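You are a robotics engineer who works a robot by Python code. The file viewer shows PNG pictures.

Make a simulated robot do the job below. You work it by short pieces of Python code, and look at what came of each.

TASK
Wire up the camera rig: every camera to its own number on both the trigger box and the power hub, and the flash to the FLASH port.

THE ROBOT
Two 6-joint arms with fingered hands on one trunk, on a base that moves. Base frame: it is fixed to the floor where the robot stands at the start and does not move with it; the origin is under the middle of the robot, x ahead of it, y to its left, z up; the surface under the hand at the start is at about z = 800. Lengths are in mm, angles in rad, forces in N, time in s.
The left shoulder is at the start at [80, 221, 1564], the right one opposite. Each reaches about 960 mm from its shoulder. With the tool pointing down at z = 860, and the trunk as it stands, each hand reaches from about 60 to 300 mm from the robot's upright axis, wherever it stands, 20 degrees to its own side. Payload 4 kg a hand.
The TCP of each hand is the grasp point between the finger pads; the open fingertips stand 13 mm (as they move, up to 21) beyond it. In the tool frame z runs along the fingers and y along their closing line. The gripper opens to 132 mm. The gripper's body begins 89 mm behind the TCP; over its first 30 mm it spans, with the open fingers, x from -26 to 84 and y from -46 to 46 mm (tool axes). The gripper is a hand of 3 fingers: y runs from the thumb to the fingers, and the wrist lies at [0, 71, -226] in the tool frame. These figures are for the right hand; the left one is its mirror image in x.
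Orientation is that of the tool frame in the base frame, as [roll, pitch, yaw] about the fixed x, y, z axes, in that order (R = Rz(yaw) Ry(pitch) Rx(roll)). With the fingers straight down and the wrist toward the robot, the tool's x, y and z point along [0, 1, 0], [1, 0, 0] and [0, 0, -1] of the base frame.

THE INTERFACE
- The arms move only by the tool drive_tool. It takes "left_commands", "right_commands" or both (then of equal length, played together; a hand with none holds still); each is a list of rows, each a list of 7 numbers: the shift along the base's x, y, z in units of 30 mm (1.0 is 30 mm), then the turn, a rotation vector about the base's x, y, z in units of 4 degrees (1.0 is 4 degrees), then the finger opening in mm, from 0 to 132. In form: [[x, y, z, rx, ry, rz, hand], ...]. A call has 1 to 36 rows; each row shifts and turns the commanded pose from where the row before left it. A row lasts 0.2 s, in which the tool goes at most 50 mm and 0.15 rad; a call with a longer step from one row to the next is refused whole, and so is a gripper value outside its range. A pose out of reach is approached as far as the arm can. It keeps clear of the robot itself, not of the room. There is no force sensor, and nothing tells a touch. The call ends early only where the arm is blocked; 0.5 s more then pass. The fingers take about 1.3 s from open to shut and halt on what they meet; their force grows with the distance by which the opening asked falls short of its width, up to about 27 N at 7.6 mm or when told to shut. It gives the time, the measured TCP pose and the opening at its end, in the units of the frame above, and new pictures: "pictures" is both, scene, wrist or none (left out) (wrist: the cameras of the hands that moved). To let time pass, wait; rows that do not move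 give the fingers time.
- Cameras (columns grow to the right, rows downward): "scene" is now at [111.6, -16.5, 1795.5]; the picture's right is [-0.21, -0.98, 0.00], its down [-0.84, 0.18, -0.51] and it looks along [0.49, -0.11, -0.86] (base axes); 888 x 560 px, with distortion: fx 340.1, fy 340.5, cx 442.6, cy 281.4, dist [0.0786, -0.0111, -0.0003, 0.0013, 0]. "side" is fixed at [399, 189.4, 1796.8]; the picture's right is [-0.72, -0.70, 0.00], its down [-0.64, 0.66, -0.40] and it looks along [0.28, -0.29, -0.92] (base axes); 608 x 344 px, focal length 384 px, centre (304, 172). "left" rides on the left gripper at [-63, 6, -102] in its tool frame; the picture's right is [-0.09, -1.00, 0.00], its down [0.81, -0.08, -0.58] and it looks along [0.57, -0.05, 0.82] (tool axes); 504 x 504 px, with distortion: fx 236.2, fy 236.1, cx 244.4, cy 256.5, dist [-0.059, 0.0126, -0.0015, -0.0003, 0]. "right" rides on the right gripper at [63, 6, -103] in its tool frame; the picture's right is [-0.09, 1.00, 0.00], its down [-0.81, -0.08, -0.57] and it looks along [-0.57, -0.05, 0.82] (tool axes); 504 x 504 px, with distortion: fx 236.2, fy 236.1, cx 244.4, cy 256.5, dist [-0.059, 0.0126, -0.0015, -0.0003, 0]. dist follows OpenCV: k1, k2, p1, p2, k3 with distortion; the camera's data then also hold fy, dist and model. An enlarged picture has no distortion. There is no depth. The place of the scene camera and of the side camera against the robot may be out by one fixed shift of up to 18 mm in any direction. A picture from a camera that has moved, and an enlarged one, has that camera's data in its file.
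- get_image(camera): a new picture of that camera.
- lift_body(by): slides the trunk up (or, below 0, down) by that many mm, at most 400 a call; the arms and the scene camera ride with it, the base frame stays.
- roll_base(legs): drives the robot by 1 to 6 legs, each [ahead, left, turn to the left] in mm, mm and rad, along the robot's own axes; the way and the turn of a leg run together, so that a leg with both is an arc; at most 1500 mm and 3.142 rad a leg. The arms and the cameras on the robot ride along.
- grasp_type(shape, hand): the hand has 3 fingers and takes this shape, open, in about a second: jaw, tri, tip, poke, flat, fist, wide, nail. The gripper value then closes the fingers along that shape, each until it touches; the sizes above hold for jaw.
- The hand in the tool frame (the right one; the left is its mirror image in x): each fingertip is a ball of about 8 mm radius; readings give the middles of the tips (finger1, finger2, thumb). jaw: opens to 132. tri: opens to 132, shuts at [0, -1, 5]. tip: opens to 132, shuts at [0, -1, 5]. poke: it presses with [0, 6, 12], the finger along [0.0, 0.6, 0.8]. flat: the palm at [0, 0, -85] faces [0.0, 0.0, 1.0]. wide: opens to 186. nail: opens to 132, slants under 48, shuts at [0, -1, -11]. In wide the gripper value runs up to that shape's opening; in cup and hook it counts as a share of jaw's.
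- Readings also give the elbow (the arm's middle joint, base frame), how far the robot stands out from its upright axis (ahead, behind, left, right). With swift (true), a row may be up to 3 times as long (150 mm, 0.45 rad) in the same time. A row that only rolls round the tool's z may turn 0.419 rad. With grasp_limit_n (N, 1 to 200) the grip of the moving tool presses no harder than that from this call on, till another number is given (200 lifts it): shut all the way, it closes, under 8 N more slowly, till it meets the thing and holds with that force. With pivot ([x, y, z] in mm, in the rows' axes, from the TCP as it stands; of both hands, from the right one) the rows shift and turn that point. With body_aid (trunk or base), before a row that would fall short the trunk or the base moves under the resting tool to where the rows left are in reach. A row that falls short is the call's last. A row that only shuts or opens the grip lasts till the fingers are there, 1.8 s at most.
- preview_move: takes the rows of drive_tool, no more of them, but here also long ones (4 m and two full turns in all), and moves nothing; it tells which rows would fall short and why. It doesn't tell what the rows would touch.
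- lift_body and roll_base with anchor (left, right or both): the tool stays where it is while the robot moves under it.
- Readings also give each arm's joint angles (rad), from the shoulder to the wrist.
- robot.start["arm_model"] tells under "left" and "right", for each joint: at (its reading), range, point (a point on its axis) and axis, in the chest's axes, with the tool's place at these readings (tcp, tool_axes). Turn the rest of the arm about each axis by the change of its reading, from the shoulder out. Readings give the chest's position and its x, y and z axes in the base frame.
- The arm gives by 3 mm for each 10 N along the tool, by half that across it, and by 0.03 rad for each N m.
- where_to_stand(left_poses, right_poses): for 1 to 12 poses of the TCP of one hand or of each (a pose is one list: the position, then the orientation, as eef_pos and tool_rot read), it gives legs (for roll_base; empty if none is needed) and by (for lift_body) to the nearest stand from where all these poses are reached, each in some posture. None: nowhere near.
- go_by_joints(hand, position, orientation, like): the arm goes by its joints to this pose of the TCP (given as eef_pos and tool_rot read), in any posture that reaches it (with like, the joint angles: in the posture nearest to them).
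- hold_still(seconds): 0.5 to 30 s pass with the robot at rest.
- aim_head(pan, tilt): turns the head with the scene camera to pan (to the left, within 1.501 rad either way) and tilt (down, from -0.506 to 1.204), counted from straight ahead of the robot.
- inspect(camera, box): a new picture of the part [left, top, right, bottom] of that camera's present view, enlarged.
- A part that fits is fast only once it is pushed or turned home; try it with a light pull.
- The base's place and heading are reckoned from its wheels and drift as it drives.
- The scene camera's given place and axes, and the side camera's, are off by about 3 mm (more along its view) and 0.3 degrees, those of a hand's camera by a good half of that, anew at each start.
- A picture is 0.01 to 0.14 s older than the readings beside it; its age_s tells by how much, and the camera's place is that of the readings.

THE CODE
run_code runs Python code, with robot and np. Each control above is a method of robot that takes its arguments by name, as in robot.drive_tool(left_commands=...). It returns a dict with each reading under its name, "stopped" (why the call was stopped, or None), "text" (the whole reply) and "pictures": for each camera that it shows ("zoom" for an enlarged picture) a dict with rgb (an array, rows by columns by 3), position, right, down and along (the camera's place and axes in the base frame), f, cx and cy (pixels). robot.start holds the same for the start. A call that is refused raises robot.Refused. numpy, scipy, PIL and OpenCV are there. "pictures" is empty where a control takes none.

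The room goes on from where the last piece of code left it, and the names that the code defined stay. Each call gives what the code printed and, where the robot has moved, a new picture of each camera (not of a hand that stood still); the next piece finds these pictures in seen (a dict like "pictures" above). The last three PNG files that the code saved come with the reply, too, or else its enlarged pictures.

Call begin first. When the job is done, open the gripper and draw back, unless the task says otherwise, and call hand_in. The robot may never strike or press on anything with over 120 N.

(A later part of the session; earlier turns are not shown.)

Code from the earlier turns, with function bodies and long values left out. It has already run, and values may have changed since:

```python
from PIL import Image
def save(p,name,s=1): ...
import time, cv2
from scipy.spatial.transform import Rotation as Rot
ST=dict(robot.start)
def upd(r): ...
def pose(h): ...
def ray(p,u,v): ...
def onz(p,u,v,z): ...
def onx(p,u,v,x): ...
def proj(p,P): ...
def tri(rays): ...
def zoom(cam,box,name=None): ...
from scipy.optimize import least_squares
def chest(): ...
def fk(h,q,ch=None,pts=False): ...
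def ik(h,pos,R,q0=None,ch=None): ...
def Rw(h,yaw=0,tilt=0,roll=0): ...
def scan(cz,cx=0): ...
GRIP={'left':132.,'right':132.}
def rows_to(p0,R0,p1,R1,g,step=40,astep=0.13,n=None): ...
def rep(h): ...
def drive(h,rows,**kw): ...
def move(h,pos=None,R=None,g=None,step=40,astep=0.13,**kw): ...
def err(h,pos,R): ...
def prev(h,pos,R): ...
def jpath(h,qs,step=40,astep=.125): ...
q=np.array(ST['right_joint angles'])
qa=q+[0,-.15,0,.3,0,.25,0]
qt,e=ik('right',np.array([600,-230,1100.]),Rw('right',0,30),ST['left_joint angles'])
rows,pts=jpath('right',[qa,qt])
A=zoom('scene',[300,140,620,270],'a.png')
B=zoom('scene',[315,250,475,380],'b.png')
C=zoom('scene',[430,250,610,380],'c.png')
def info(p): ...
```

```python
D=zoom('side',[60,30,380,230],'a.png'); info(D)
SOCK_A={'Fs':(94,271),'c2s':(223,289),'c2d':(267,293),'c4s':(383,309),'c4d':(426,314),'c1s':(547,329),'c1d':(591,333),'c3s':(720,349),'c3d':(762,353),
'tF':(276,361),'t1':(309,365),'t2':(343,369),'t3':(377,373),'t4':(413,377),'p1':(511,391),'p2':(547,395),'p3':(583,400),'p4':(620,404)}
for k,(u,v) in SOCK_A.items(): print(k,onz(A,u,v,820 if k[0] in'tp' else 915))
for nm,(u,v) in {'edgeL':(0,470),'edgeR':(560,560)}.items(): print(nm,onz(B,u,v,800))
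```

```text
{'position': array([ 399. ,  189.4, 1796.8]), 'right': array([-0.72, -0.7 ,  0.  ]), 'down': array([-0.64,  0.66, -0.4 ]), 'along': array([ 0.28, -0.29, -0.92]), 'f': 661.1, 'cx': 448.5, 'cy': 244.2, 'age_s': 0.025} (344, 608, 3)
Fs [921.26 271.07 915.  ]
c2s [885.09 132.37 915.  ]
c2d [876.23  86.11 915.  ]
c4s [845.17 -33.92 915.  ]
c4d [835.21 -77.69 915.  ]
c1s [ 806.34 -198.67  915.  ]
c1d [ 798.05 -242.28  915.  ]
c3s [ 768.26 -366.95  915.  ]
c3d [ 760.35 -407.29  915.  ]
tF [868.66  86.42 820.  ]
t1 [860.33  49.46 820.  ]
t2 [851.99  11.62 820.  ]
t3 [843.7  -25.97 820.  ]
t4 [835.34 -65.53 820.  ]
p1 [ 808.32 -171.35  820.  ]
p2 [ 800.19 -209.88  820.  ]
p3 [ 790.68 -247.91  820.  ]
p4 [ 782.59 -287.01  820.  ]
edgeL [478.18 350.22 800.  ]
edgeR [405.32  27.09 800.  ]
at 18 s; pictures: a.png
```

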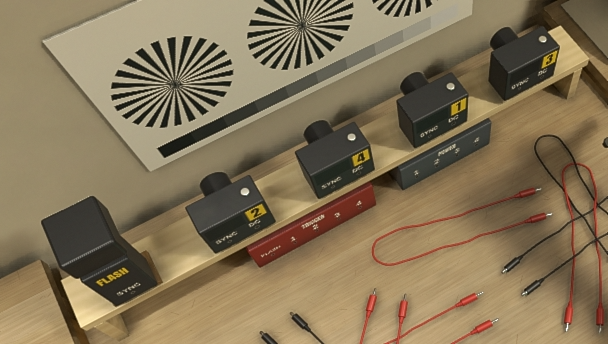

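```python
r=upd(robot.roll_base(legs=[[0,0,-0.225],[50,110,0]])); print(r['stopped'],ST['robot x, y, heading'],ST['chest position'],ST['stands out'])
r=upd(robot.aim_head(pan=0,tilt=0.95))
rep('left');rep('right')
```

```text
None [71.5, 93.9, -0.226] [76.1, 92.4, 1375.1] [625.0, 290.0, 486.0, 517.0]
left pos [748.5 347.5 959.7] gap 131.9 q [ 0.26  0.18  0.    1.92 -0.56 -1.45 -1.76] t 21.7
right pos [ 557.6 -459.5  958.6] gap 131.7 q [ 0.34  0.2   0.    1.91 -0.5  -1.41 -1.81] t 21.7
at 22 s; pictures: scene, right, left, side
```

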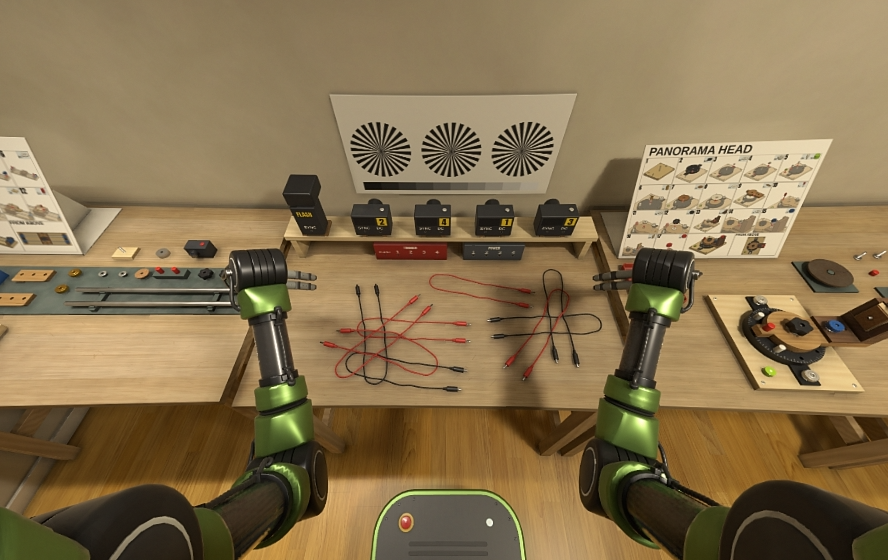

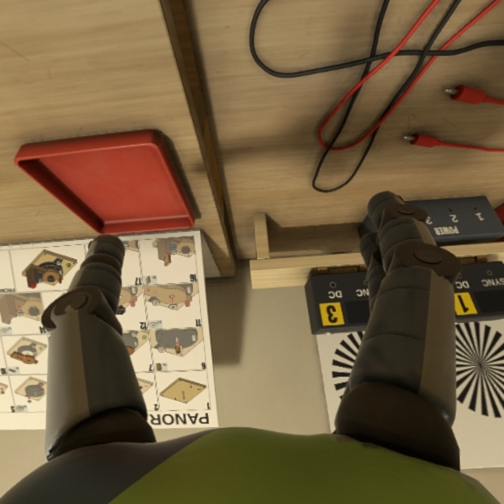

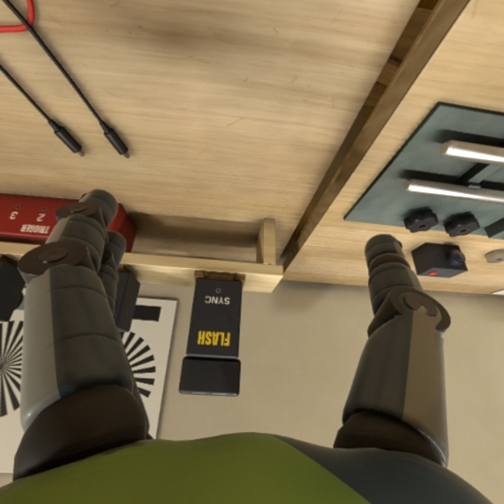

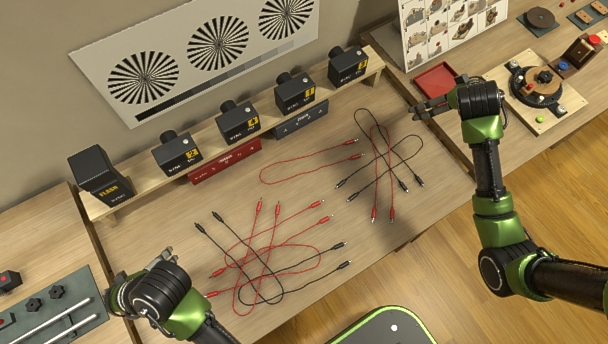

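```python
OG=np.array([71.5,93.9,0.]); Q=Rot.from_euler('z',-0.226).as_matrix()
def toG(p): return Q.T@(np.array(p,float)-OG)
def pose(h):
    return toG(ST[h+'_eef_pos']), Q.T@Rot.from_euler('xyz',ST[h+'_tool_rot']).as_matrix()
def chest():
    return toG(ST['chest position']), Q.T@np.array(ST['chest axes'],float).T
def rows_to(p0,R0,p1,R1,g,step=40,astep=0.13,n=None):
    dp=Q@(np.array(p1,float)-p0); rv=Q@Rot.from_matrix(R1@R0.T).as_rotvec()
    n=n or max(1,int(np.ceil(max(np.linalg.norm(dp)/step,np.linalg.norm(rv)/astep))))
    return [list(map(float,np.r_[dp/n/30,np.degrees(rv)/n/4,g]))]*n
def G(p,cam):
    """picture -> rig frame; wrist pictures turned by 180 deg so that up is up"""
    p=dict(p); p['position']=toG(p['position']); p['cam']=cam
    for k in('right','down','along'): p[k]=Q.T@np.array(p[k])
    if cam in('left','right'):
        H,W=p['rgb'].shape[:2]; p['rgb']=np.ascontiguousarray(p['rgb'][::-1,::-1]); p['right']=-p['right'];p['down']=-p['down']
        p['cx']=W-1-p['cx']+PIXO*2;p['cy']=H-1-p['cy']+PIXO*2
        if 'dist' in p: d=np.array(p['dist'],float).copy(); d[2:4]*=-1; p['dist']=d
        p['tp'],p['tR']=pose(cam)
    return p
PIXO=0.
LAST={}
def img(cam,name=None,s=1):
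    r=robot.get_image(camera=cam); LAST[cam]=r['pictures'][cam]; p=G(r['pictures'][cam],cam)
    if name: save(p,name,s)
    return p
def zoom(cam,box,name=None):
    if cam in('left','right'): box=[504-box[2],504-box[3],504-box[0],504-box[1]]
    r=robot.inspect(camera=cam,box=[int(round(b)) for b in box]); p=G(r['pictures']['zoom'],cam)
    if name: save(p,name)
    return p
SZ={'scene':(888,560),'side':(608,344),'left':(504,504),'right':(504,504)}
MOUNT={}
for h in('left','right'):
    p=img(h); tp,tR=pose(h)
    MOUNT[h]=dict(p); MOUNT[h]['position']=tR.T@(p['position']-tp)
    for k in('right','down','along'): MOUNT[h][k]=tR.T@p[k]
    print(h,[MOUNT[h][k].round(3).tolist() for k in('position','right','down','along')])
def camnow(cam):
    if cam in MOUNT:
        tp,tR=pose(cam); p=dict(MOUNT[cam]); p['position']=tp+tR@p['position']
        for k in('right','down','along'): p[k]=tR@p[k]
        return p
    return img(cam)
def zat(cam,P,w,name=None):
    u,v=proj(camnow(cam),P); W,H=SZ[cam]; hh=w*H/W
    u=np.clip(u,w/2,W-w/2); v=np.clip(v,hh/2,H-hh/2)
    return zoom(cam,[u-w/2,v-hh/2,u+w/2,v+hh/2],name)
def mosaic(ps,name,cols=2):
    ims=[p['rgb'] if isinstance(p,dict) else p for p in ps]; H=max(i.shape[0] for i in ims);W=max(i.shape[1] for i in ims)
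    n=(len(ims)+cols-1)//cols; M=np.zeros((H*n,W*cols,3),np.uint8)
    for i,im in enumerate(ims): M[i//cols*H:i//cols*H+im.shape[0],i%cols*W:i%cols*W+im.shape[1]]=im
    Image.fromarray(M).save(name)
SK={k:toG(onz(A,u,v,820 if k[0] in'tp' else 915)) for k,(u,v) in SOCK_A.items()}
for k in SK: print(k,SK[k])
move('right',[660,-170,900],Rw('right',0,25)); move('left',[660,120,900],Rw('left',0,25)); rep('right');rep('left')
V1=img('right');V2=img('left'); mosaic([V2,V1],'a.png')
```

```text
left [[-61.716, 7.579, -102.208], [0.093, 0.996, 0.002], [-0.815, 0.075, 0.574], [0.572, -0.055, 0.819]]
right [[61.668, 4.921, -102.96], [0.093, -0.996, 0.0], [0.813, 0.076, 0.577], [-0.575, -0.053, 0.817]]
Fs [788.45 363.08 915.  ]
c2s [784.28 219.8  915.  ]
c2d [786.02 172.73 915.  ]
c4s [782.63  48.79 915.  ]
c4d [782.74   3.91 915.  ]
c1s [ 781.71 -120.47  915.  ]
c1d [ 783.4  -164.82  915.  ]
c3s [ 782.31 -293.    915.  ]
c3d [ 783.64 -334.09  915.  ]
tF [778.57 171.33 820.  ]
t1 [778.73 133.45 820.  ]
t2 [779.08  94.71 820.  ]
t3 [779.43  56.22 820.  ]
t4 [780.14  15.79 820.  ]
p1 [777.52 -93.39 820.  ]
p2 [ 778.23 -132.77  820.  ]
p3 [ 777.49 -171.97  820.  ]
p4 [ 778.36 -211.88  820.  ]
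right pos [ 660.33 -168.42  900.7 ] gap 131.7 q [-0.25  0.33  0.    1.57 -0.78 -1.64 -1.32] t 26.5
left pos [659.52 117.58 898.5 ] gap 131.9 q [-0.35  0.37  0.    1.5  -0.81 -1.7  -1.24] t 26.5
at 27 s; pictures: scene, right, left, side, a.png
```

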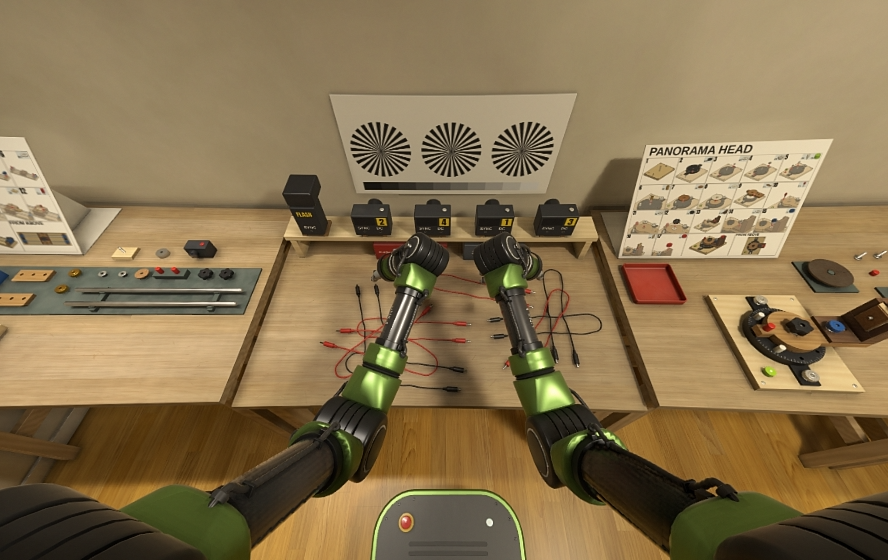

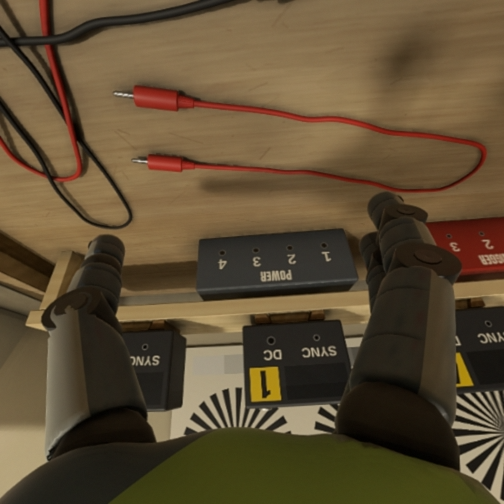

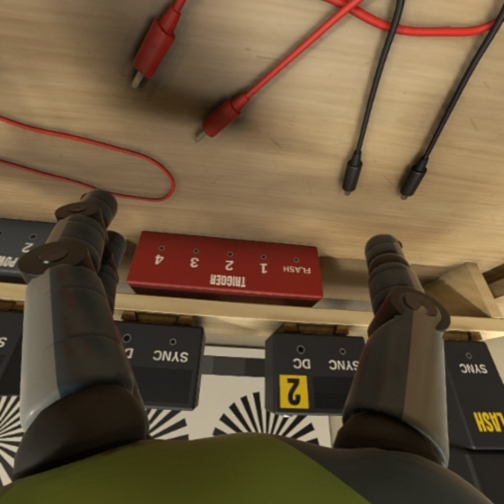

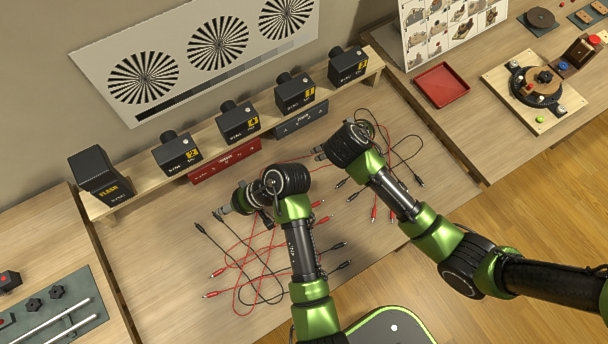

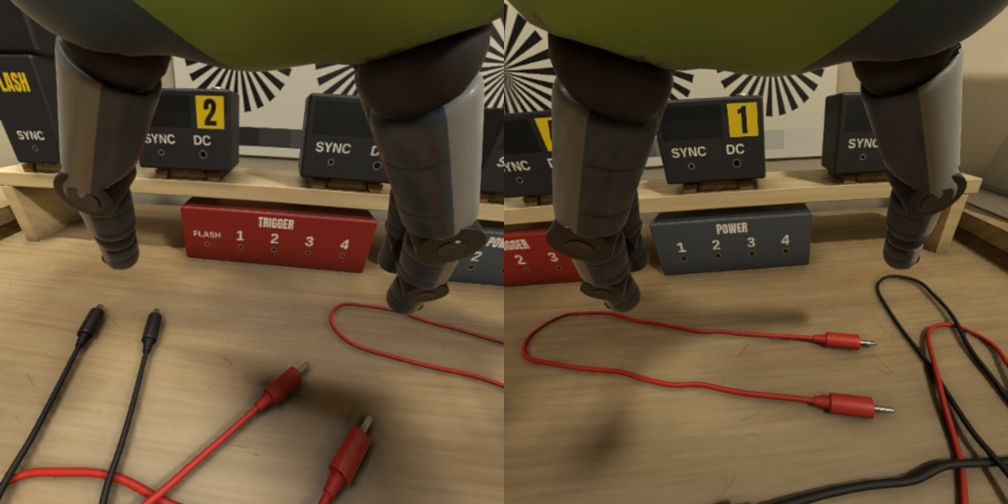

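```python
za=zoom('right',[170,215,254,299]); zb=zoom('left',[195,205,279,289]); zc=zoom('right',[170,120,254,204]); zd=zoom('right',[300,360,400,460])
mosaic([za,zb,zc,zd],'a.png')
for h in('left','right'):
    p=img(h); tp,tR=pose(h); print(h,tR.T@(p['position']-tp),(tR.T@p['along']).round(4).tolist(), fk(h,ST[h+'_joint angles'])[0]-tp)
info(za)
```

```text
left [ -62.81    6.61 -103.08] [0.5724, -0.051, 0.8184] [-4.59  0.03  2.46]
right [  63.98    6.56 -103.16] [-0.5735, -0.0531, 0.8175] [-3.85 -0.36  3.46]
{'position': array([ 558.53, -161.66,  966.8 ]), 'right': array([-0.09, -1.  , -0.04]), 'down': array([-0.49,  0.08, -0.87]), 'along': array([ 0.87, -0.05, -0.5 ]), 'f': 1400.8, 'cx': 536.4, 'cy': 194.3, 'age_s': 0.04, 'cam': 'right', 'tp': array([ 660.33, -168.42,  900.7 ]), 'tR': array([[-0.9 ,  0.  ,  0.43],
       [ 0.  ,  1.  ,  0.  ],
       [-0.43,  0.  , -0.9 ]])} (504, 504, 3)
at 27 s; pictures: a.png
```

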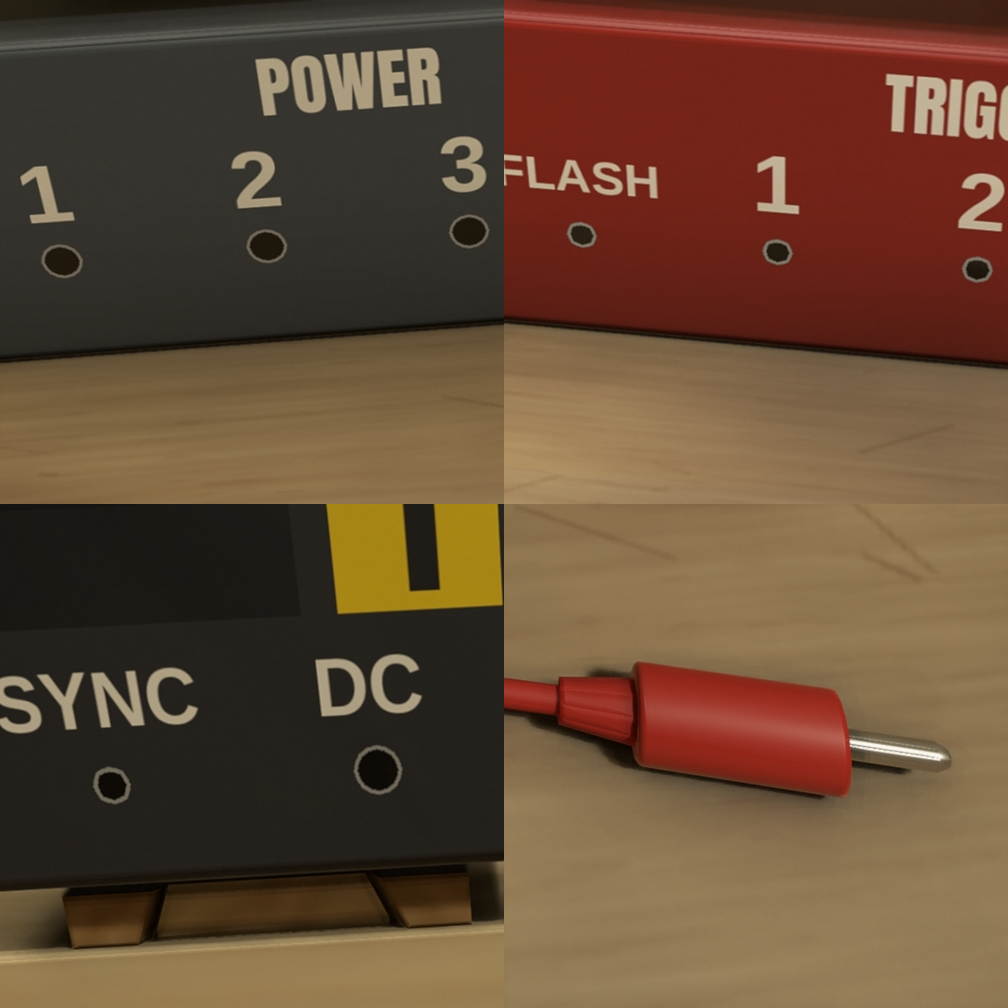

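```python
def projN(p,P):
    q=np.asarray(P,float)-p['position']; c=np.stack([q@p['right'],q@p['down'],q@p['along']],-1)
    if 'dist' in p:
        K=np.array([[p['f'],0,p['cx']],[0,p.get('fy',p['f']),p['cy']],[0,0,1.]])
        return cv2.projectPoints(c.reshape(-1,3),np.zeros(3),np.zeros(3),K,np.array(p['dist'],float))[0].reshape(c.shape[:-1]+(2,))
    return np.stack([p['cx']+p['f']*c[...,0]/c[...,2],p['cy']+p['f']*c[...,1]/c[...,2]],-1)
def rectify(p,c,e1,e2,half,res):
    h1,h2=(half,half) if np.isscalar(half) else half
    a=np.arange(-round(h1/res),round(h1/res)+1)*res; b=np.arange(-round(h2/res),round(h2/res)+1)*res
    P=np.asarray(c,float)+a[None,:,None]*np.array(e1,float)+b[:,None,None]*np.array(e2,float)
    uv=projN(p,P).astype(np.float32)
    return cv2.remap(p['rgb'],uv[...,0],uv[...,1],cv2.INTER_LINEAR)
def isdc(k): return k[0]=='p' or k[-1]=='d'
def ringfind(p,k,c=None,half=14):
    c=np.array(SK[k] if c is None else c,float); res=.1
    im=rectify(p,c,[0,-1,0],[0,0,-1],half,res); g=cv2.GaussianBlur(im[...,1].astype(np.float32),(0,0),1)
    r=3.45 if isdc(k) else 2.5; n=int((r+1.2)/res); a=np.arange(-n,n+1)*res; rr=np.hypot(a[None],a[:,None])
    T=(np.exp(-((rr-r)/.32)**2)-.3*(rr<r-.4)).astype(np.float32)
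    M=cv2.matchTemplate(g,T,cv2.TM_CCOEFF_NORMED); _,s,_,(j,i)=cv2.minMaxLoc(M)
    dj=di=0
    if 0<j<M.shape[1]-1 and 0<i<M.shape[0]-1:
        dj=.5*(M[i,j-1]-M[i,j+1])/(M[i,j-1]-2*M[i,j]+M[i,j+1]); di=.5*(M[i-1,j]-M[i+1,j])/(M[i-1,j]-2*M[i,j]+M[i+1,j])
    N=round(half/res); P=c+np.array([0,-(j+dj+n-N)*res,-(i+di+n-N)*res])
    cv2.circle(im,(j+n,i+n),3,(0,255,0),-1)
    return P,s,im
OBS=[]
def survey(h,keys,half=16,thr=.55):
    ims=[]; view=len(set(o['view'] for o in OBS))
    for k in keys:
        u,v=proj(camnow(h),SK[k])
        if not(30<u<474 and 60<v<474): continue
        p=zat(h,SK[k],84); P,s,im=ringfind(p,k,half=half); ims.append(im)
        print(h,k,P,round(s,2))
        if s>thr:
            OBS.append(dict(h=h,k=k,view=view,P=P,s=s,cam={a:b for a,b in p.items() if a!='rgb'},q=np.array(ST[h+'_joint angles']),ch=chest()))
    return ims
ims=survey('right',['p1','p2','p3','p4','c1s','c1d','c3s','t2','t3'])+survey('left',['tF','t1','t2','t3','t4','c2s','c2d','c4s','Fs'])
mosaic(ims,'a.png',6)
```

```text
right p1 [777.52 -86.92 829.72] 0.18
right p2 [ 778.23 -130.64  830.02] 0.17
right p3 [ 777.49 -169.06  815.76] 0.17
right p4 [ 778.36 -223.28  814.9 ] 0.21
right c1s [ 781.71 -131.63  923.19] 0.23
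right c1d [ 783.4  -165.26  912.72] 0.3
right c3s [ 782.31 -304.24  917.74] 0.27
right t3 [779.43  44.58 831.28] 0.2
left tF [778.57 166.35 828.08] 0.26
left t1 [778.73 138.83 830.07] 0.19
left t2 [779.08  98.12 822.89] 0.21
left t3 [779.43  65.72 826.55] 0.24
left t4 [780.14  14.67 822.05] 0.23
left c2s [784.28 228.97 912.17] 0.23
left c2d [786.02 168.71 913.89] 0.29
left c4s [782.63  36.49 924.2 ] 0.21
left Fs [788.45 375.38 924.  ] 0.31
at 27 s; pictures: a.png
```

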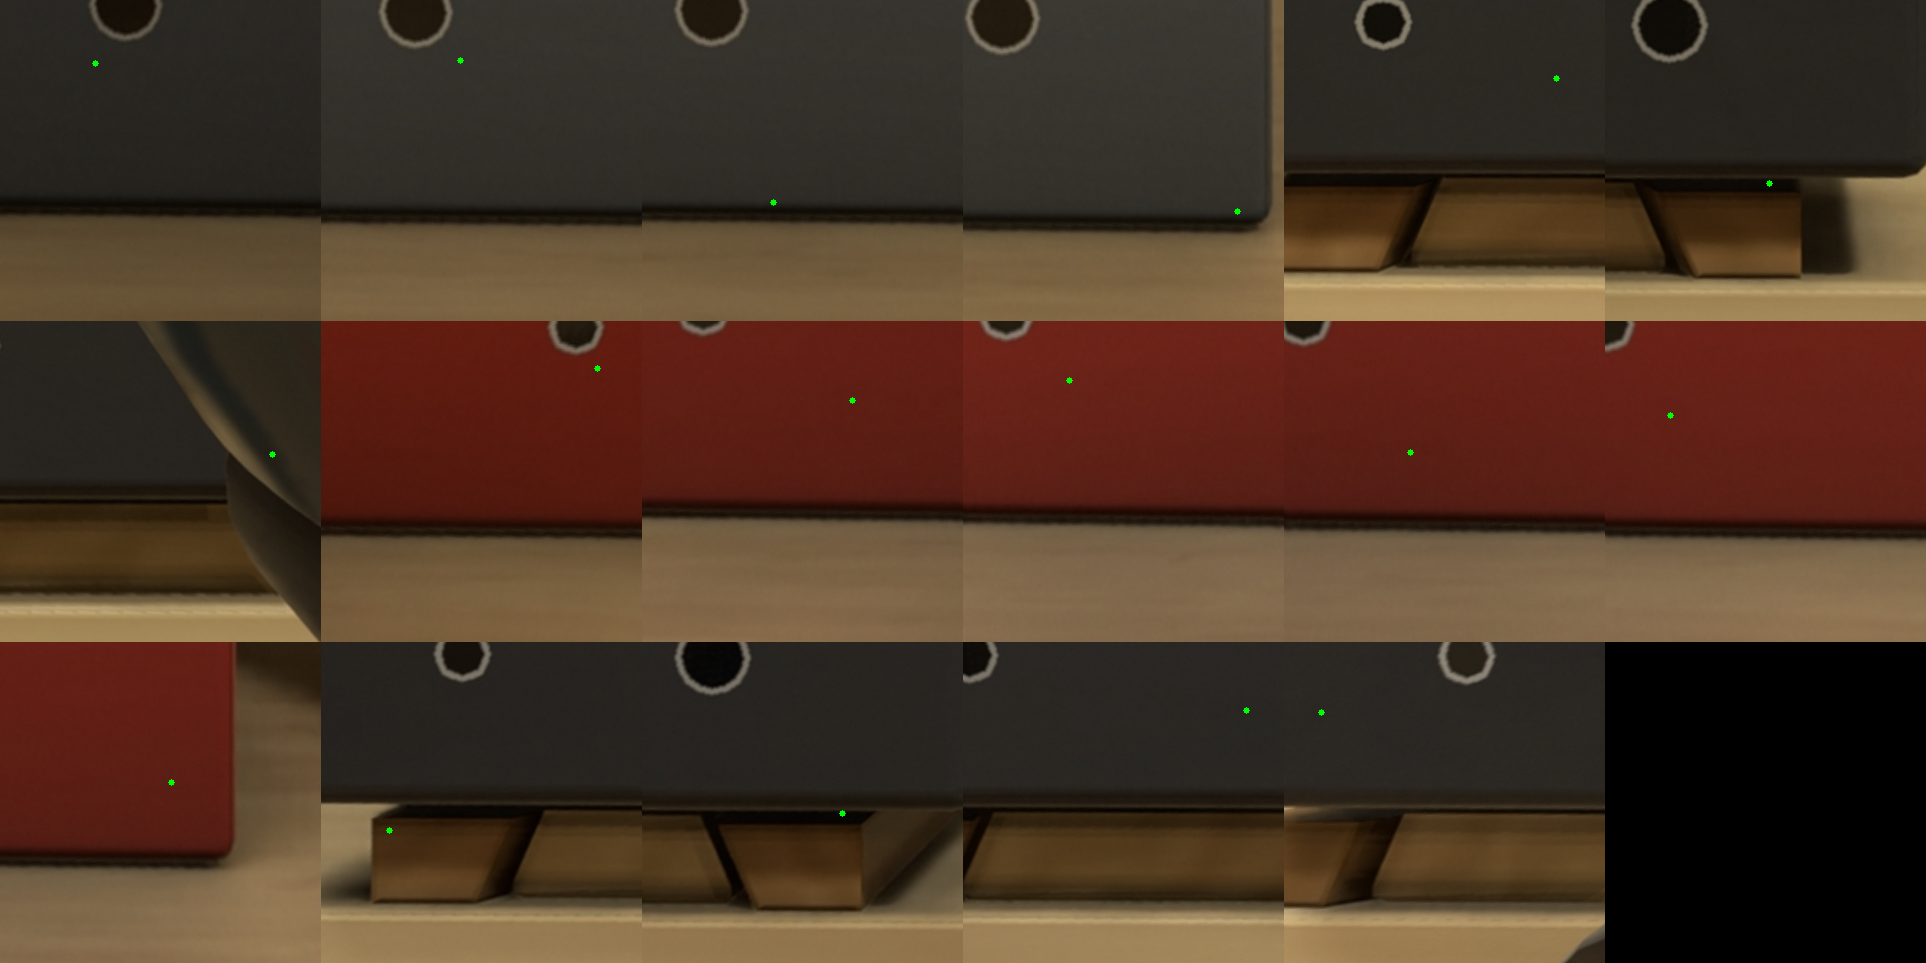

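```python
for k in SK: SK[k]=SK[k]+[15,6,8]
KEYS=list(SK)
def refit():
    for k in KEYS:
        os_=[o for o in OBS if o['k']==k]
        if len(os_)>=2:
            rays=[(o['cam']['position'],(o['P']-o['cam']['position'])/np.linalg.norm(o['P']-o['cam']['position'])) for o in os_]
            X,res=tri(rays); print(k,X,res); SK[k]=X
ims=survey('right',['p1','p2','p3','p4','c1s','c1d','c3s','t2','t3'],20)+survey('left',['tF','t1','t2','t3','t4','c2s','c2d','c4s','Fs'],20)
move('right',[660,-290,900],Rw('right',0,25)); move('left',[660,10,900],Rw('left',0,25))
ims+=survey('right',['p1','p2','p3','p4','c1s','c1d','c3s','c3d'],20)+survey('left',['tF','t1','t2','t3','t4','c4s','c4d','p1','c2d','c1s'],20)
refit()
mosaic([cv2.resize(i,None,fx=.5,fy=.5) for i in ims],'a.png',9)
```

```text
right p1 [792.52 -84.95 826.6 ] 0.96
right p2 [ 793.23 -123.77  825.85] 0.96
right p3 [ 792.49 -162.97  826.01] 0.96
right p4 [ 793.36 -202.37  825.23] 0.94
right c1s [ 796.71 -111.19  926.28] 0.94
right c1d [ 798.4  -154.75  926.03] 0.9
right c3s [ 797.31 -281.57  926.01] 0.9
right t3 [794.43  60.91 826.53] 0.92
left tF [793.57 186.14 828.61] 0.92
left t1 [793.73 147.54 828.03] 0.94
left t2 [794.08 108.76 827.48] 0.94
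left t3 [794.43  69.54 826.93] 0.94
left t4 [795.14  29.9  826.09] 0.93
left c2s [799.28 229.12 927.45] 0.95
left c2d [801.02 186.4  927.08] 0.93
left c4s [797.63  61.05 927.28] 0.93
left Fs [803.45 377.25 927.26] 0.91
right p1 [792.52 -95.99 838.38] 0.25
right p2 [ 793.23 -124.13  843.02] 0.26
right p3 [ 792.49 -168.76  825.76] 0.43
right p4 [ 793.36 -207.18  825.01] 0.94
right c1s [ 796.71 -103.09  937.05] 0.35
right c1d [ 798.4  -164.79  938.3 ] 0.36
right c3s [ 797.31 -283.47  925.53] 0.91
right c3d [ 798.64 -327.93  925.26] 0.86
left tF [793.57 162.59 834.39] 0.25
left t1 [793.73 144.22 828.94] 0.93
left t2 [794.08 105.82 828.35] 0.93
left t3 [794.43  67.05 827.78] 0.93
left t4 [795.14  28.11 826.95] 0.92
left c4s [797.63  59.74 927.85] 0.94
left c4d [797.74  16.28 927.68] 0.93
left p1 [792.52 -79.59 827.34] 0.95
left c2d [801.02 187.52 921.01] 0.25
left c1s [ 796.71 -109.67  916.01] 0.28
c4s [800.57  60.46 927.09] [0.28, 0.28]
c3s [ 800.96 -283.42  925.15] [0.23, 0.23]
t1 [800.8  148.62 824.35] [0.4, 0.4]
t2 [800.46 108.71 824.18] [0.38, 0.38]
t3 [802.33  68.59 822.41] [0.62, 0.43, 0.95]
t4 [799.18  28.58 824.13] [0.37, 0.37]
p1 [800.44 -82.41 822.25] [0.34, 0.34]
p4 [ 802.73 -204.    819.48] [0.09, 0.09]
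at 30 s; pictures: scene, right, left, side, a.png
```

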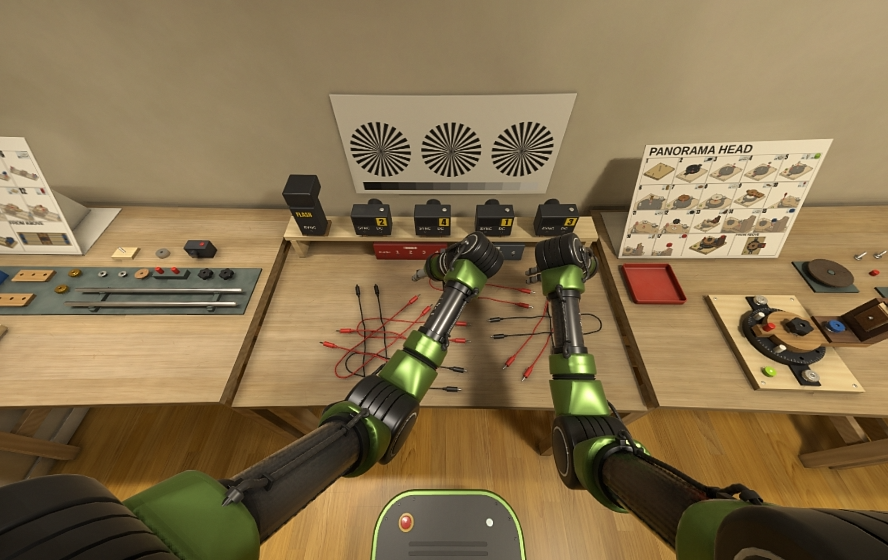

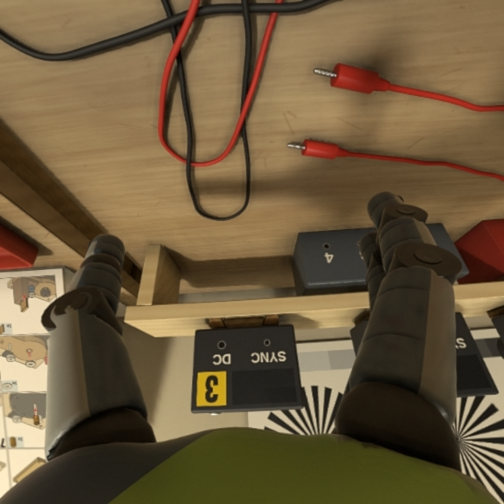

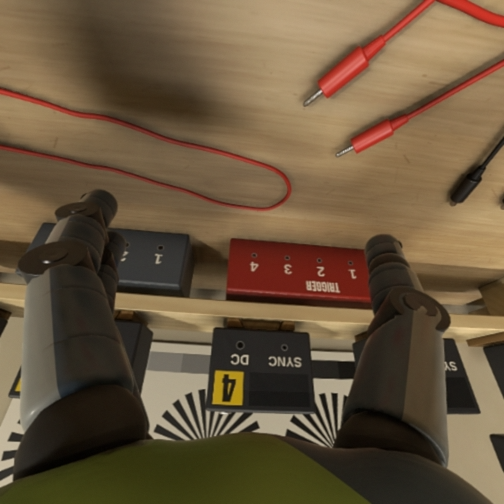

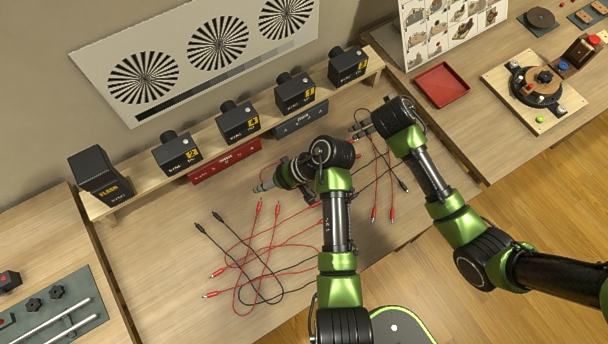

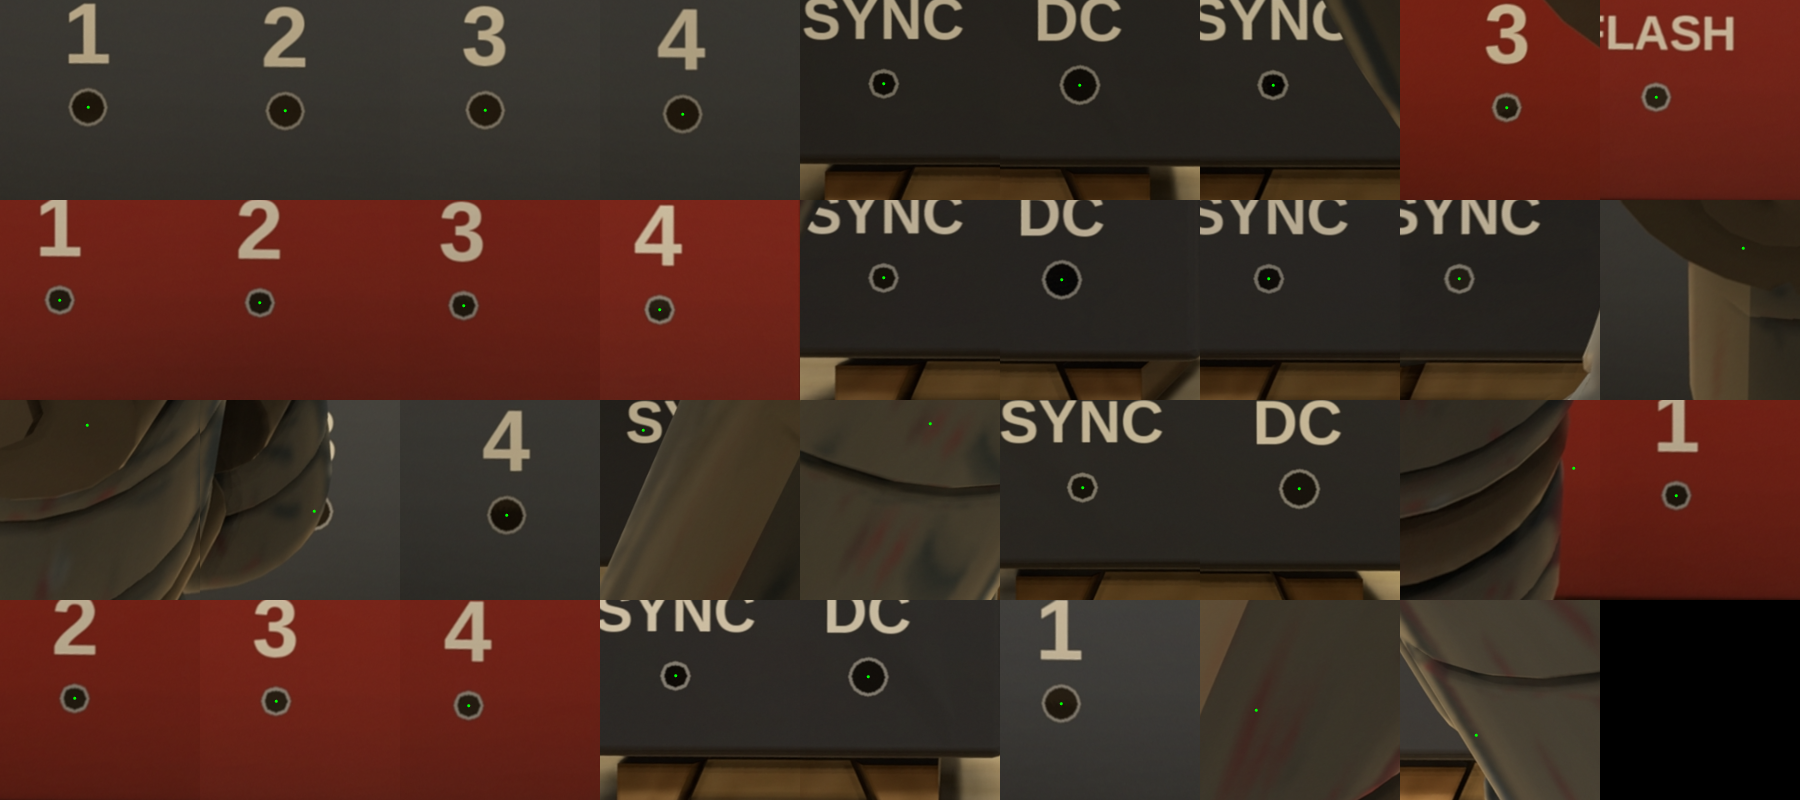

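```python
for k in KEYS:
    os_=[o for o in OBS if o['k']==k]
    if os_:
        o=os_[0]; c=o['cam']['position']; SK[k]=c+(o['P']-c)*(801-c[0])/(o['P'][0]-c[0])
import io,contextlib
def quiet(f,*a,**k):
    with contextlib.redirect_stdout(io.StringIO()): return f(*a,**k)
def visible(h,k):
    u,v=proj(camnow(h),SK[k]); 
    if not(35<u<470 and 85<v<470): return False
    if v>315: return True
    return 170<u<345 if h=='left' else 160<u<335
def sv(h):
    ks=[k for k in KEYS if visible(h,k)]; n=len(OBS); quiet(survey,h,ks,10,.75); print(h,pose(h)[0],[o['k'] for o in OBS[n:]])
move('left',[640,250,930],Rw('left',0,10)); sv('left')
for P,y,t,ro in (([690,-130,880],0,5,0),([690,-150,930],25,35,0),([680,-140,880],-30,20,0),([680,-260,950],-10,10,15),([690,-40,880],0,25,-15),([680,60,900],15,25,0)):
    move('right',P,Rw('right',y,t,ro)); sv('right')
move('right',[620,-300,930],Rw('right',0,10)); sv('right')
for P,y,t,ro in (([690,110,880],0,5,0),([690,130,930],-25,35,0),([680,120,880],30,20,0),([680,260,950],10,10,-15),([690,320,930],0,25,0),([690,20,880],0,25,15),([680,-80,900],-15,25,0)):
    move('left',P,Rw('left',y,t,ro)); sv('left')
move('left',[620,250,930],Rw('left',0,10))
```

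```text
left [641.39 252.24 929.6 ] ['c2s', 'c2d', 'tF']
right [ 692.11 -124.99  880.1 ] ['c1s', 'c1d', 'p1', 'p2', 'p3', 'p4']
right [ 688.75 -153.67  929.3 ] ['c1s', 'c1d', 't4', 'p1', 'p2', 'p3', 'p4']
right [ 679.69 -140.16  878.5 ] ['c1d', 'c3s', 'p2', 'p3', 'p4']
right [ 682.01 -259.58  948.7 ] ['c3s', 'c3d', 't4', 'p2', 'p3', 'p4']
right [689.03 -39.3  883.1 ] ['c4d', 'c1s', 't4', 'p1', 'p2']
right [678.31  60.43 901.1 ] ['c4s', 'c4d', 'tF', 't1', 't2', 't3', 't4']
right [ 621.76 -302.78  928.7 ] ['c3s', 'c3d', 'p4']
left [692.62 108.87 880.5 ] ['c4s', 'tF', 't1', 't2', 't3']
left [688.53 131.12 928.6 ] ['c4s', 'c4d', 'tF', 't1', 't2', 't3', 't4']
left [679.35 119.26 880.9 ] ['c2s', 'c2d', 'tF', 't1', 't2']
left [680.85 262.23 948.5 ] ['Fs', 'c2s', 'tF', 't1', 't4']
left [688.2  319.54 931.4 ] ['Fs']
left [690.19  19.45 879.5 ] ['c4s', 'c4d', 't2', 't3', 't4']
left [680.01 -81.29 897.9 ] ['c1s', 'c1d', 'p1', 'p2', 'p3', 'p4']
at 61 s; pictures: scene, right, left, side, 192_zoom.png, 193_zoom.png, 194_zoom.png
```

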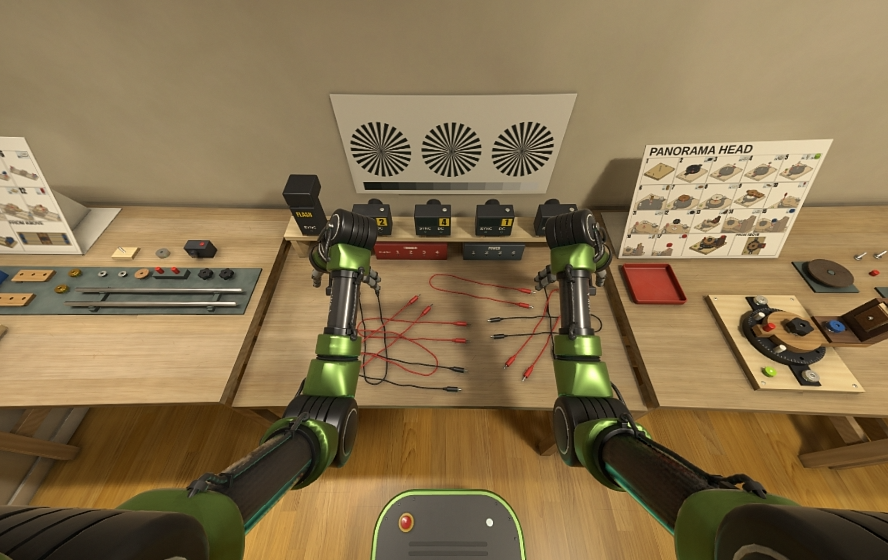

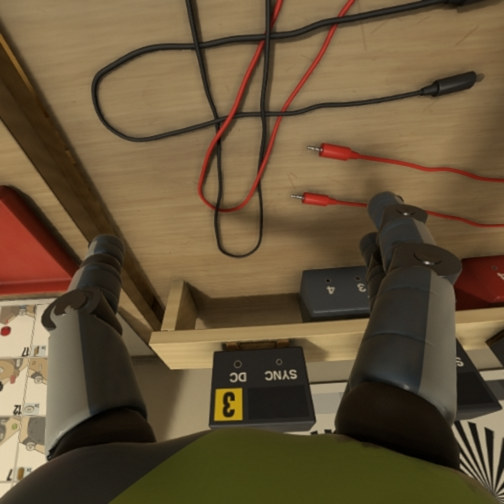

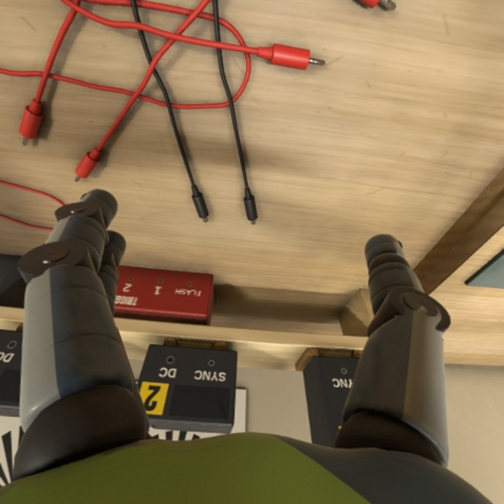

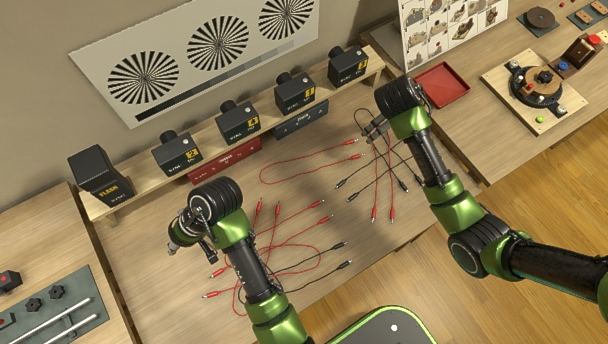

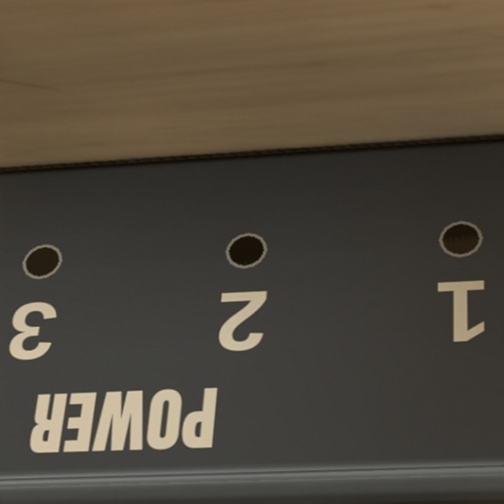

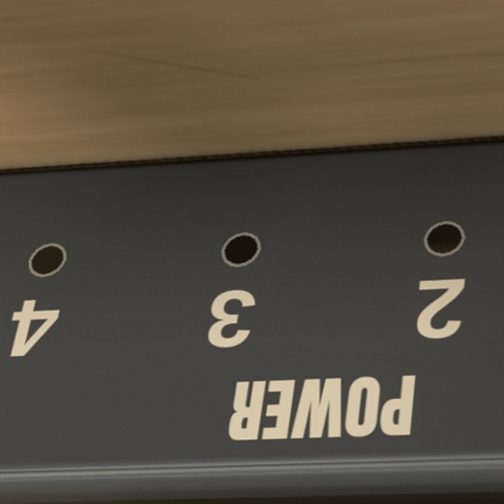

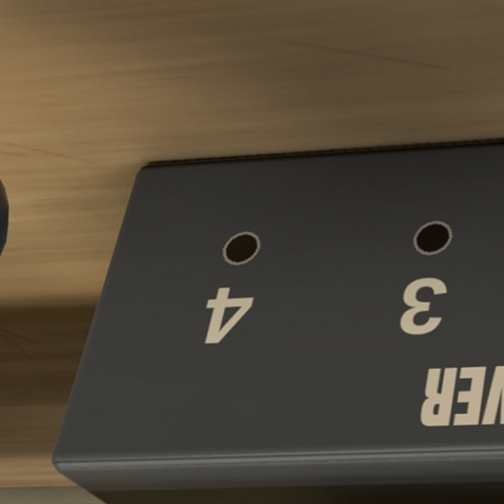

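```python
def camR(c): return np.c_[c['right'],c['down'],c['along']]
def orth(M):
    U,_,Vt=np.linalg.svd(M); return U@Vt
def ba(src,use_mount=True):
    def unpack(x): return {k:x[3*i:3*i+3] for i,k in enumerate(KEYS)},{'left':x[-12:-6],'right':x[-6:]}
    pre=[]
    for o in OBS:
        c=o['cam']; Rc=orth(camR(c)); d=Rc.T@(o['P']-c['position']); d/=d[2]
        if src=='cam': pos,Rr=c['position'],Rc
        else:
            tp,tR=(c['tp'],c['tR']) if src=='tcp' else fk(o['h'],o['q'],o['ch'])
            M=MOUNT[o['h']]; pos=tp+tR@M['position']; Rr=tR@orth(camR(M))
        pre.append((o['h'],o['k'],pos,Rr,d))
    def f(x):
        X,m=unpack(x); res=[]; dR={h:Rot.from_rotvec(m[h][3:]/1000).as_matrix() for h in m}
        for h,k,pos,Rr,d in pre:
            c=(Rr@dR[h]).T@(X[k]-pos-Rr@m[h][:3]); res+=list(c[:2]-d[:2]*c[2])
        return np.r_[res,x[-12:]*(.02 if use_mount else 100)]
    s=least_squares(f,np.r_[np.concatenate([SK[k] for k in KEYS]),np.zeros(12)])
    X,m=unpack(s.x); r=s.fun[:-12].reshape(-1,2)
    print(src,use_mount,'rms',np.sqrt((r**2).mean(0)),m)
    return X,m,r
ba('cam',False);ba('tcp');ba('fk');X,mm,r=ba('cam')
for k in KEYS: print(k,X[k],sum(o['k']==k for o in OBS))
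for v in sorted(set(o['view'] for o in OBS)):
    ii=[i for i,o in enumerate(OBS) if o['view']==v]; o=OBS[ii[0]]; c=o['cam']
    print(v,o['h'],len(ii),r[ii].mean(0),r[ii].std(0),c['tR'].T@(c['position']-c['tp']))
```

```text
cam False rms [1.06 0.84] {'left': array([ 0.,  0.,  0., -0.,  0., -0.]), 'right': array([-0., -0., -0.,  0., -0.,  0.])}
tcp True rms [0.42 0.46] {'left': array([-4.26,  3.51, -2.44, 14.73,  8.86, -5.08]), 'right': array([-2.28,  0.43, -3.99, -2.76, -7.32, -0.55])}
fk True rms [0.39 0.61] {'left': array([ 0.72, -1.41, -2.38, -7.38, -2.43, -1.88]), 'right': array([-1.65,  4.47, -3.22,  7.61, -3.11, -0.26])}
cam True rms [0.52 0.47] {'left': array([ 1.16, -0.13,  0.16, -1.21,  5.47, -2.98]), 'right': array([-2.52, -3.21, -2.21, -8.38,  9.17,  2.2 ])}
Fs [807.07 377.96 925.33] 3
c2s [804.5  229.05 926.22] 4
c2d [803.11 184.48 926.65] 3
c4s [800.76  58.32 927.61] 6
c4d [800.7   14.36 927.7 ] 5
c1s [ 796.59 -111.96  928.23] 5
c1d [ 795.   -155.59  928.57] 5
c3s [ 795.94 -282.59  927.65] 5
c3d [ 795.87 -326.78  927.55] 3
tF [803.42 186.23 823.35] 7
t1 [802.86 146.24 823.31] 7
t2 [801.11 105.99 824.27] 7
t3 [800.4   65.99 824.55] 7
t4 [800.68  25.9  823.84] 9
p1 [797.38 -84.35 825.02] 6
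p2 [ 796.37 -124.47  825.27] 7
p3 [ 795.53 -164.3   825.52] 6
p4 [ 796.66 -204.99  824.34] 8
0 right 8 [ 1.11 -0.15] [0.45 0.25] [  63.98    6.56 -103.16]
1 left 9 [ 0.  -0.5] [0.21 0.26] [ -62.81    6.61 -103.08]
2 right 3 [-0.67 -0.  ] [0.1  0.04] [  62.77    4.75 -101.63]
3 left 7 [ 0.07 -0.36] [0.2 0.2] [ -62.01    7.02 -103.07]
4 left 3 [-0.43  0.33] [0.15 0.25] [ -61.11    6.82 -104.73]
5 right 6 [-0.49  0.17] [0.27 0.15] [  63.47    3.04 -103.45]
6 right 7 [-0.08 -0.27] [0.4 0.1] [  63.66    4.97 -102.82]
7 right 5 [-0.3  -0.14] [0.32 0.23] [  61.74    5.54 -102.71]
8 right 6 [-0.15 -0.63] [0.66 0.34] [  63.11    5.73 -104.24]
9 right 5 [ 0.05 -0.18] [0.11 0.27] [  64.18    4.88 -101.63]
10 right 7 [0.1  0.79] [0.15 0.14] [  63.05    4.84 -102.85]
11 right 3 [-0.62  0.63] [0.41 0.13] [  62.85    5.63 -103.02]
12 left 5 [-0.63 -0.17] [0.17 0.14] [ -63.48    7.37 -103.11]
13 left 7 [0.28 0.02] [0.25 0.34] [ -61.23    5.32 -101.08]
14 left 5 [-0.01 -0.25] [0.08 0.05] [ -62.49    7.25 -101.22]
15 left 5 [0.28 0.14] [0.25 0.2 ] [ -61.39    6.58 -102.13]
16 left 1 [-0.31  0.23] [0. 0.] [ -63.81    7.1  -102.54]
17 left 5 [0.42 0.39] [0.12 0.09] [ -61.55    7.07 -103.94]
18 left 6 [-0.2   0.85] [0.19 0.21] [ -61.56    6.3  -102.81]
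at 61 s; pictures: none, as the robot has not moved
```

```python
SK={k:X[k].copy() for k in KEYS}
for k in KEYS: SK[k][0]=799.8+0.0165*SK[k][1]
RIGYAW=-0.95
move('right',[600,-80,920],Rw('right',0,0)); move('left',[570,150,930],Rw('left',-70,25))
ims=[]
for sh in('jaw','tip','nail'):
    upd(robot.grasp_type(shape=sh,hand='right'))
    for g in(40,22,10):
        move('right',g=g); print(sh,g,ST['right_finger_gap'],ST['right_fingertips'])
    ims+=[img('right'),zat('left',pose('right')[0]+[0,0,40],200)]
mosaic(ims[0::2]+ims[1::2],'a.png',3)
```

```text
jaw 40 40.7 [[12.4, 28.7, 5.1], [-12.2, 28.0, 5.4], [-0.1, -29.3, 4.5]]
jaw 22 21.4 [[12.1, 15.8, 4.1], [-12.8, 16.4, 4.0], [0.0, -14.8, 2.5]]
jaw 10 9.2 [[12.1, 11.1, 4.8], [-12.0, 10.8, 4.9], [-0.2, -11.5, 2.4]]
tip 40 39.2 [[12.1, 27.0, 5.4], [-12.5, 27.1, 3.9], [0.1, -28.9, 3.9]]
tip 22 20.6 [[11.6, 17.8, 4.4], [-11.9, 17.9, 5.1], [0.6, -20.2, 4.6]]
tip 10 9.6 [[11.7, 11.0, 4.9], [-12.1, 11.5, 4.9], [0.3, -12.5, 4.0]]
nail 40 40.5 [[11.8, 27.6, -11.5], [-11.8, 28.2, -10.8], [-0.1, -30.0, -11.3]]
nail 22 21.4 [[11.9, 18.7, -11.1], [-12.4, 18.3, -11.5], [0.4, -18.6, -12.6]]
nail 10 9.0 [[11.4, 12.9, -9.7], [-11.9, 13.3, -9.5], [0.2, -13.8, -13.4]]
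at 81 s; pictures: scene, right, left, side, a.png
```

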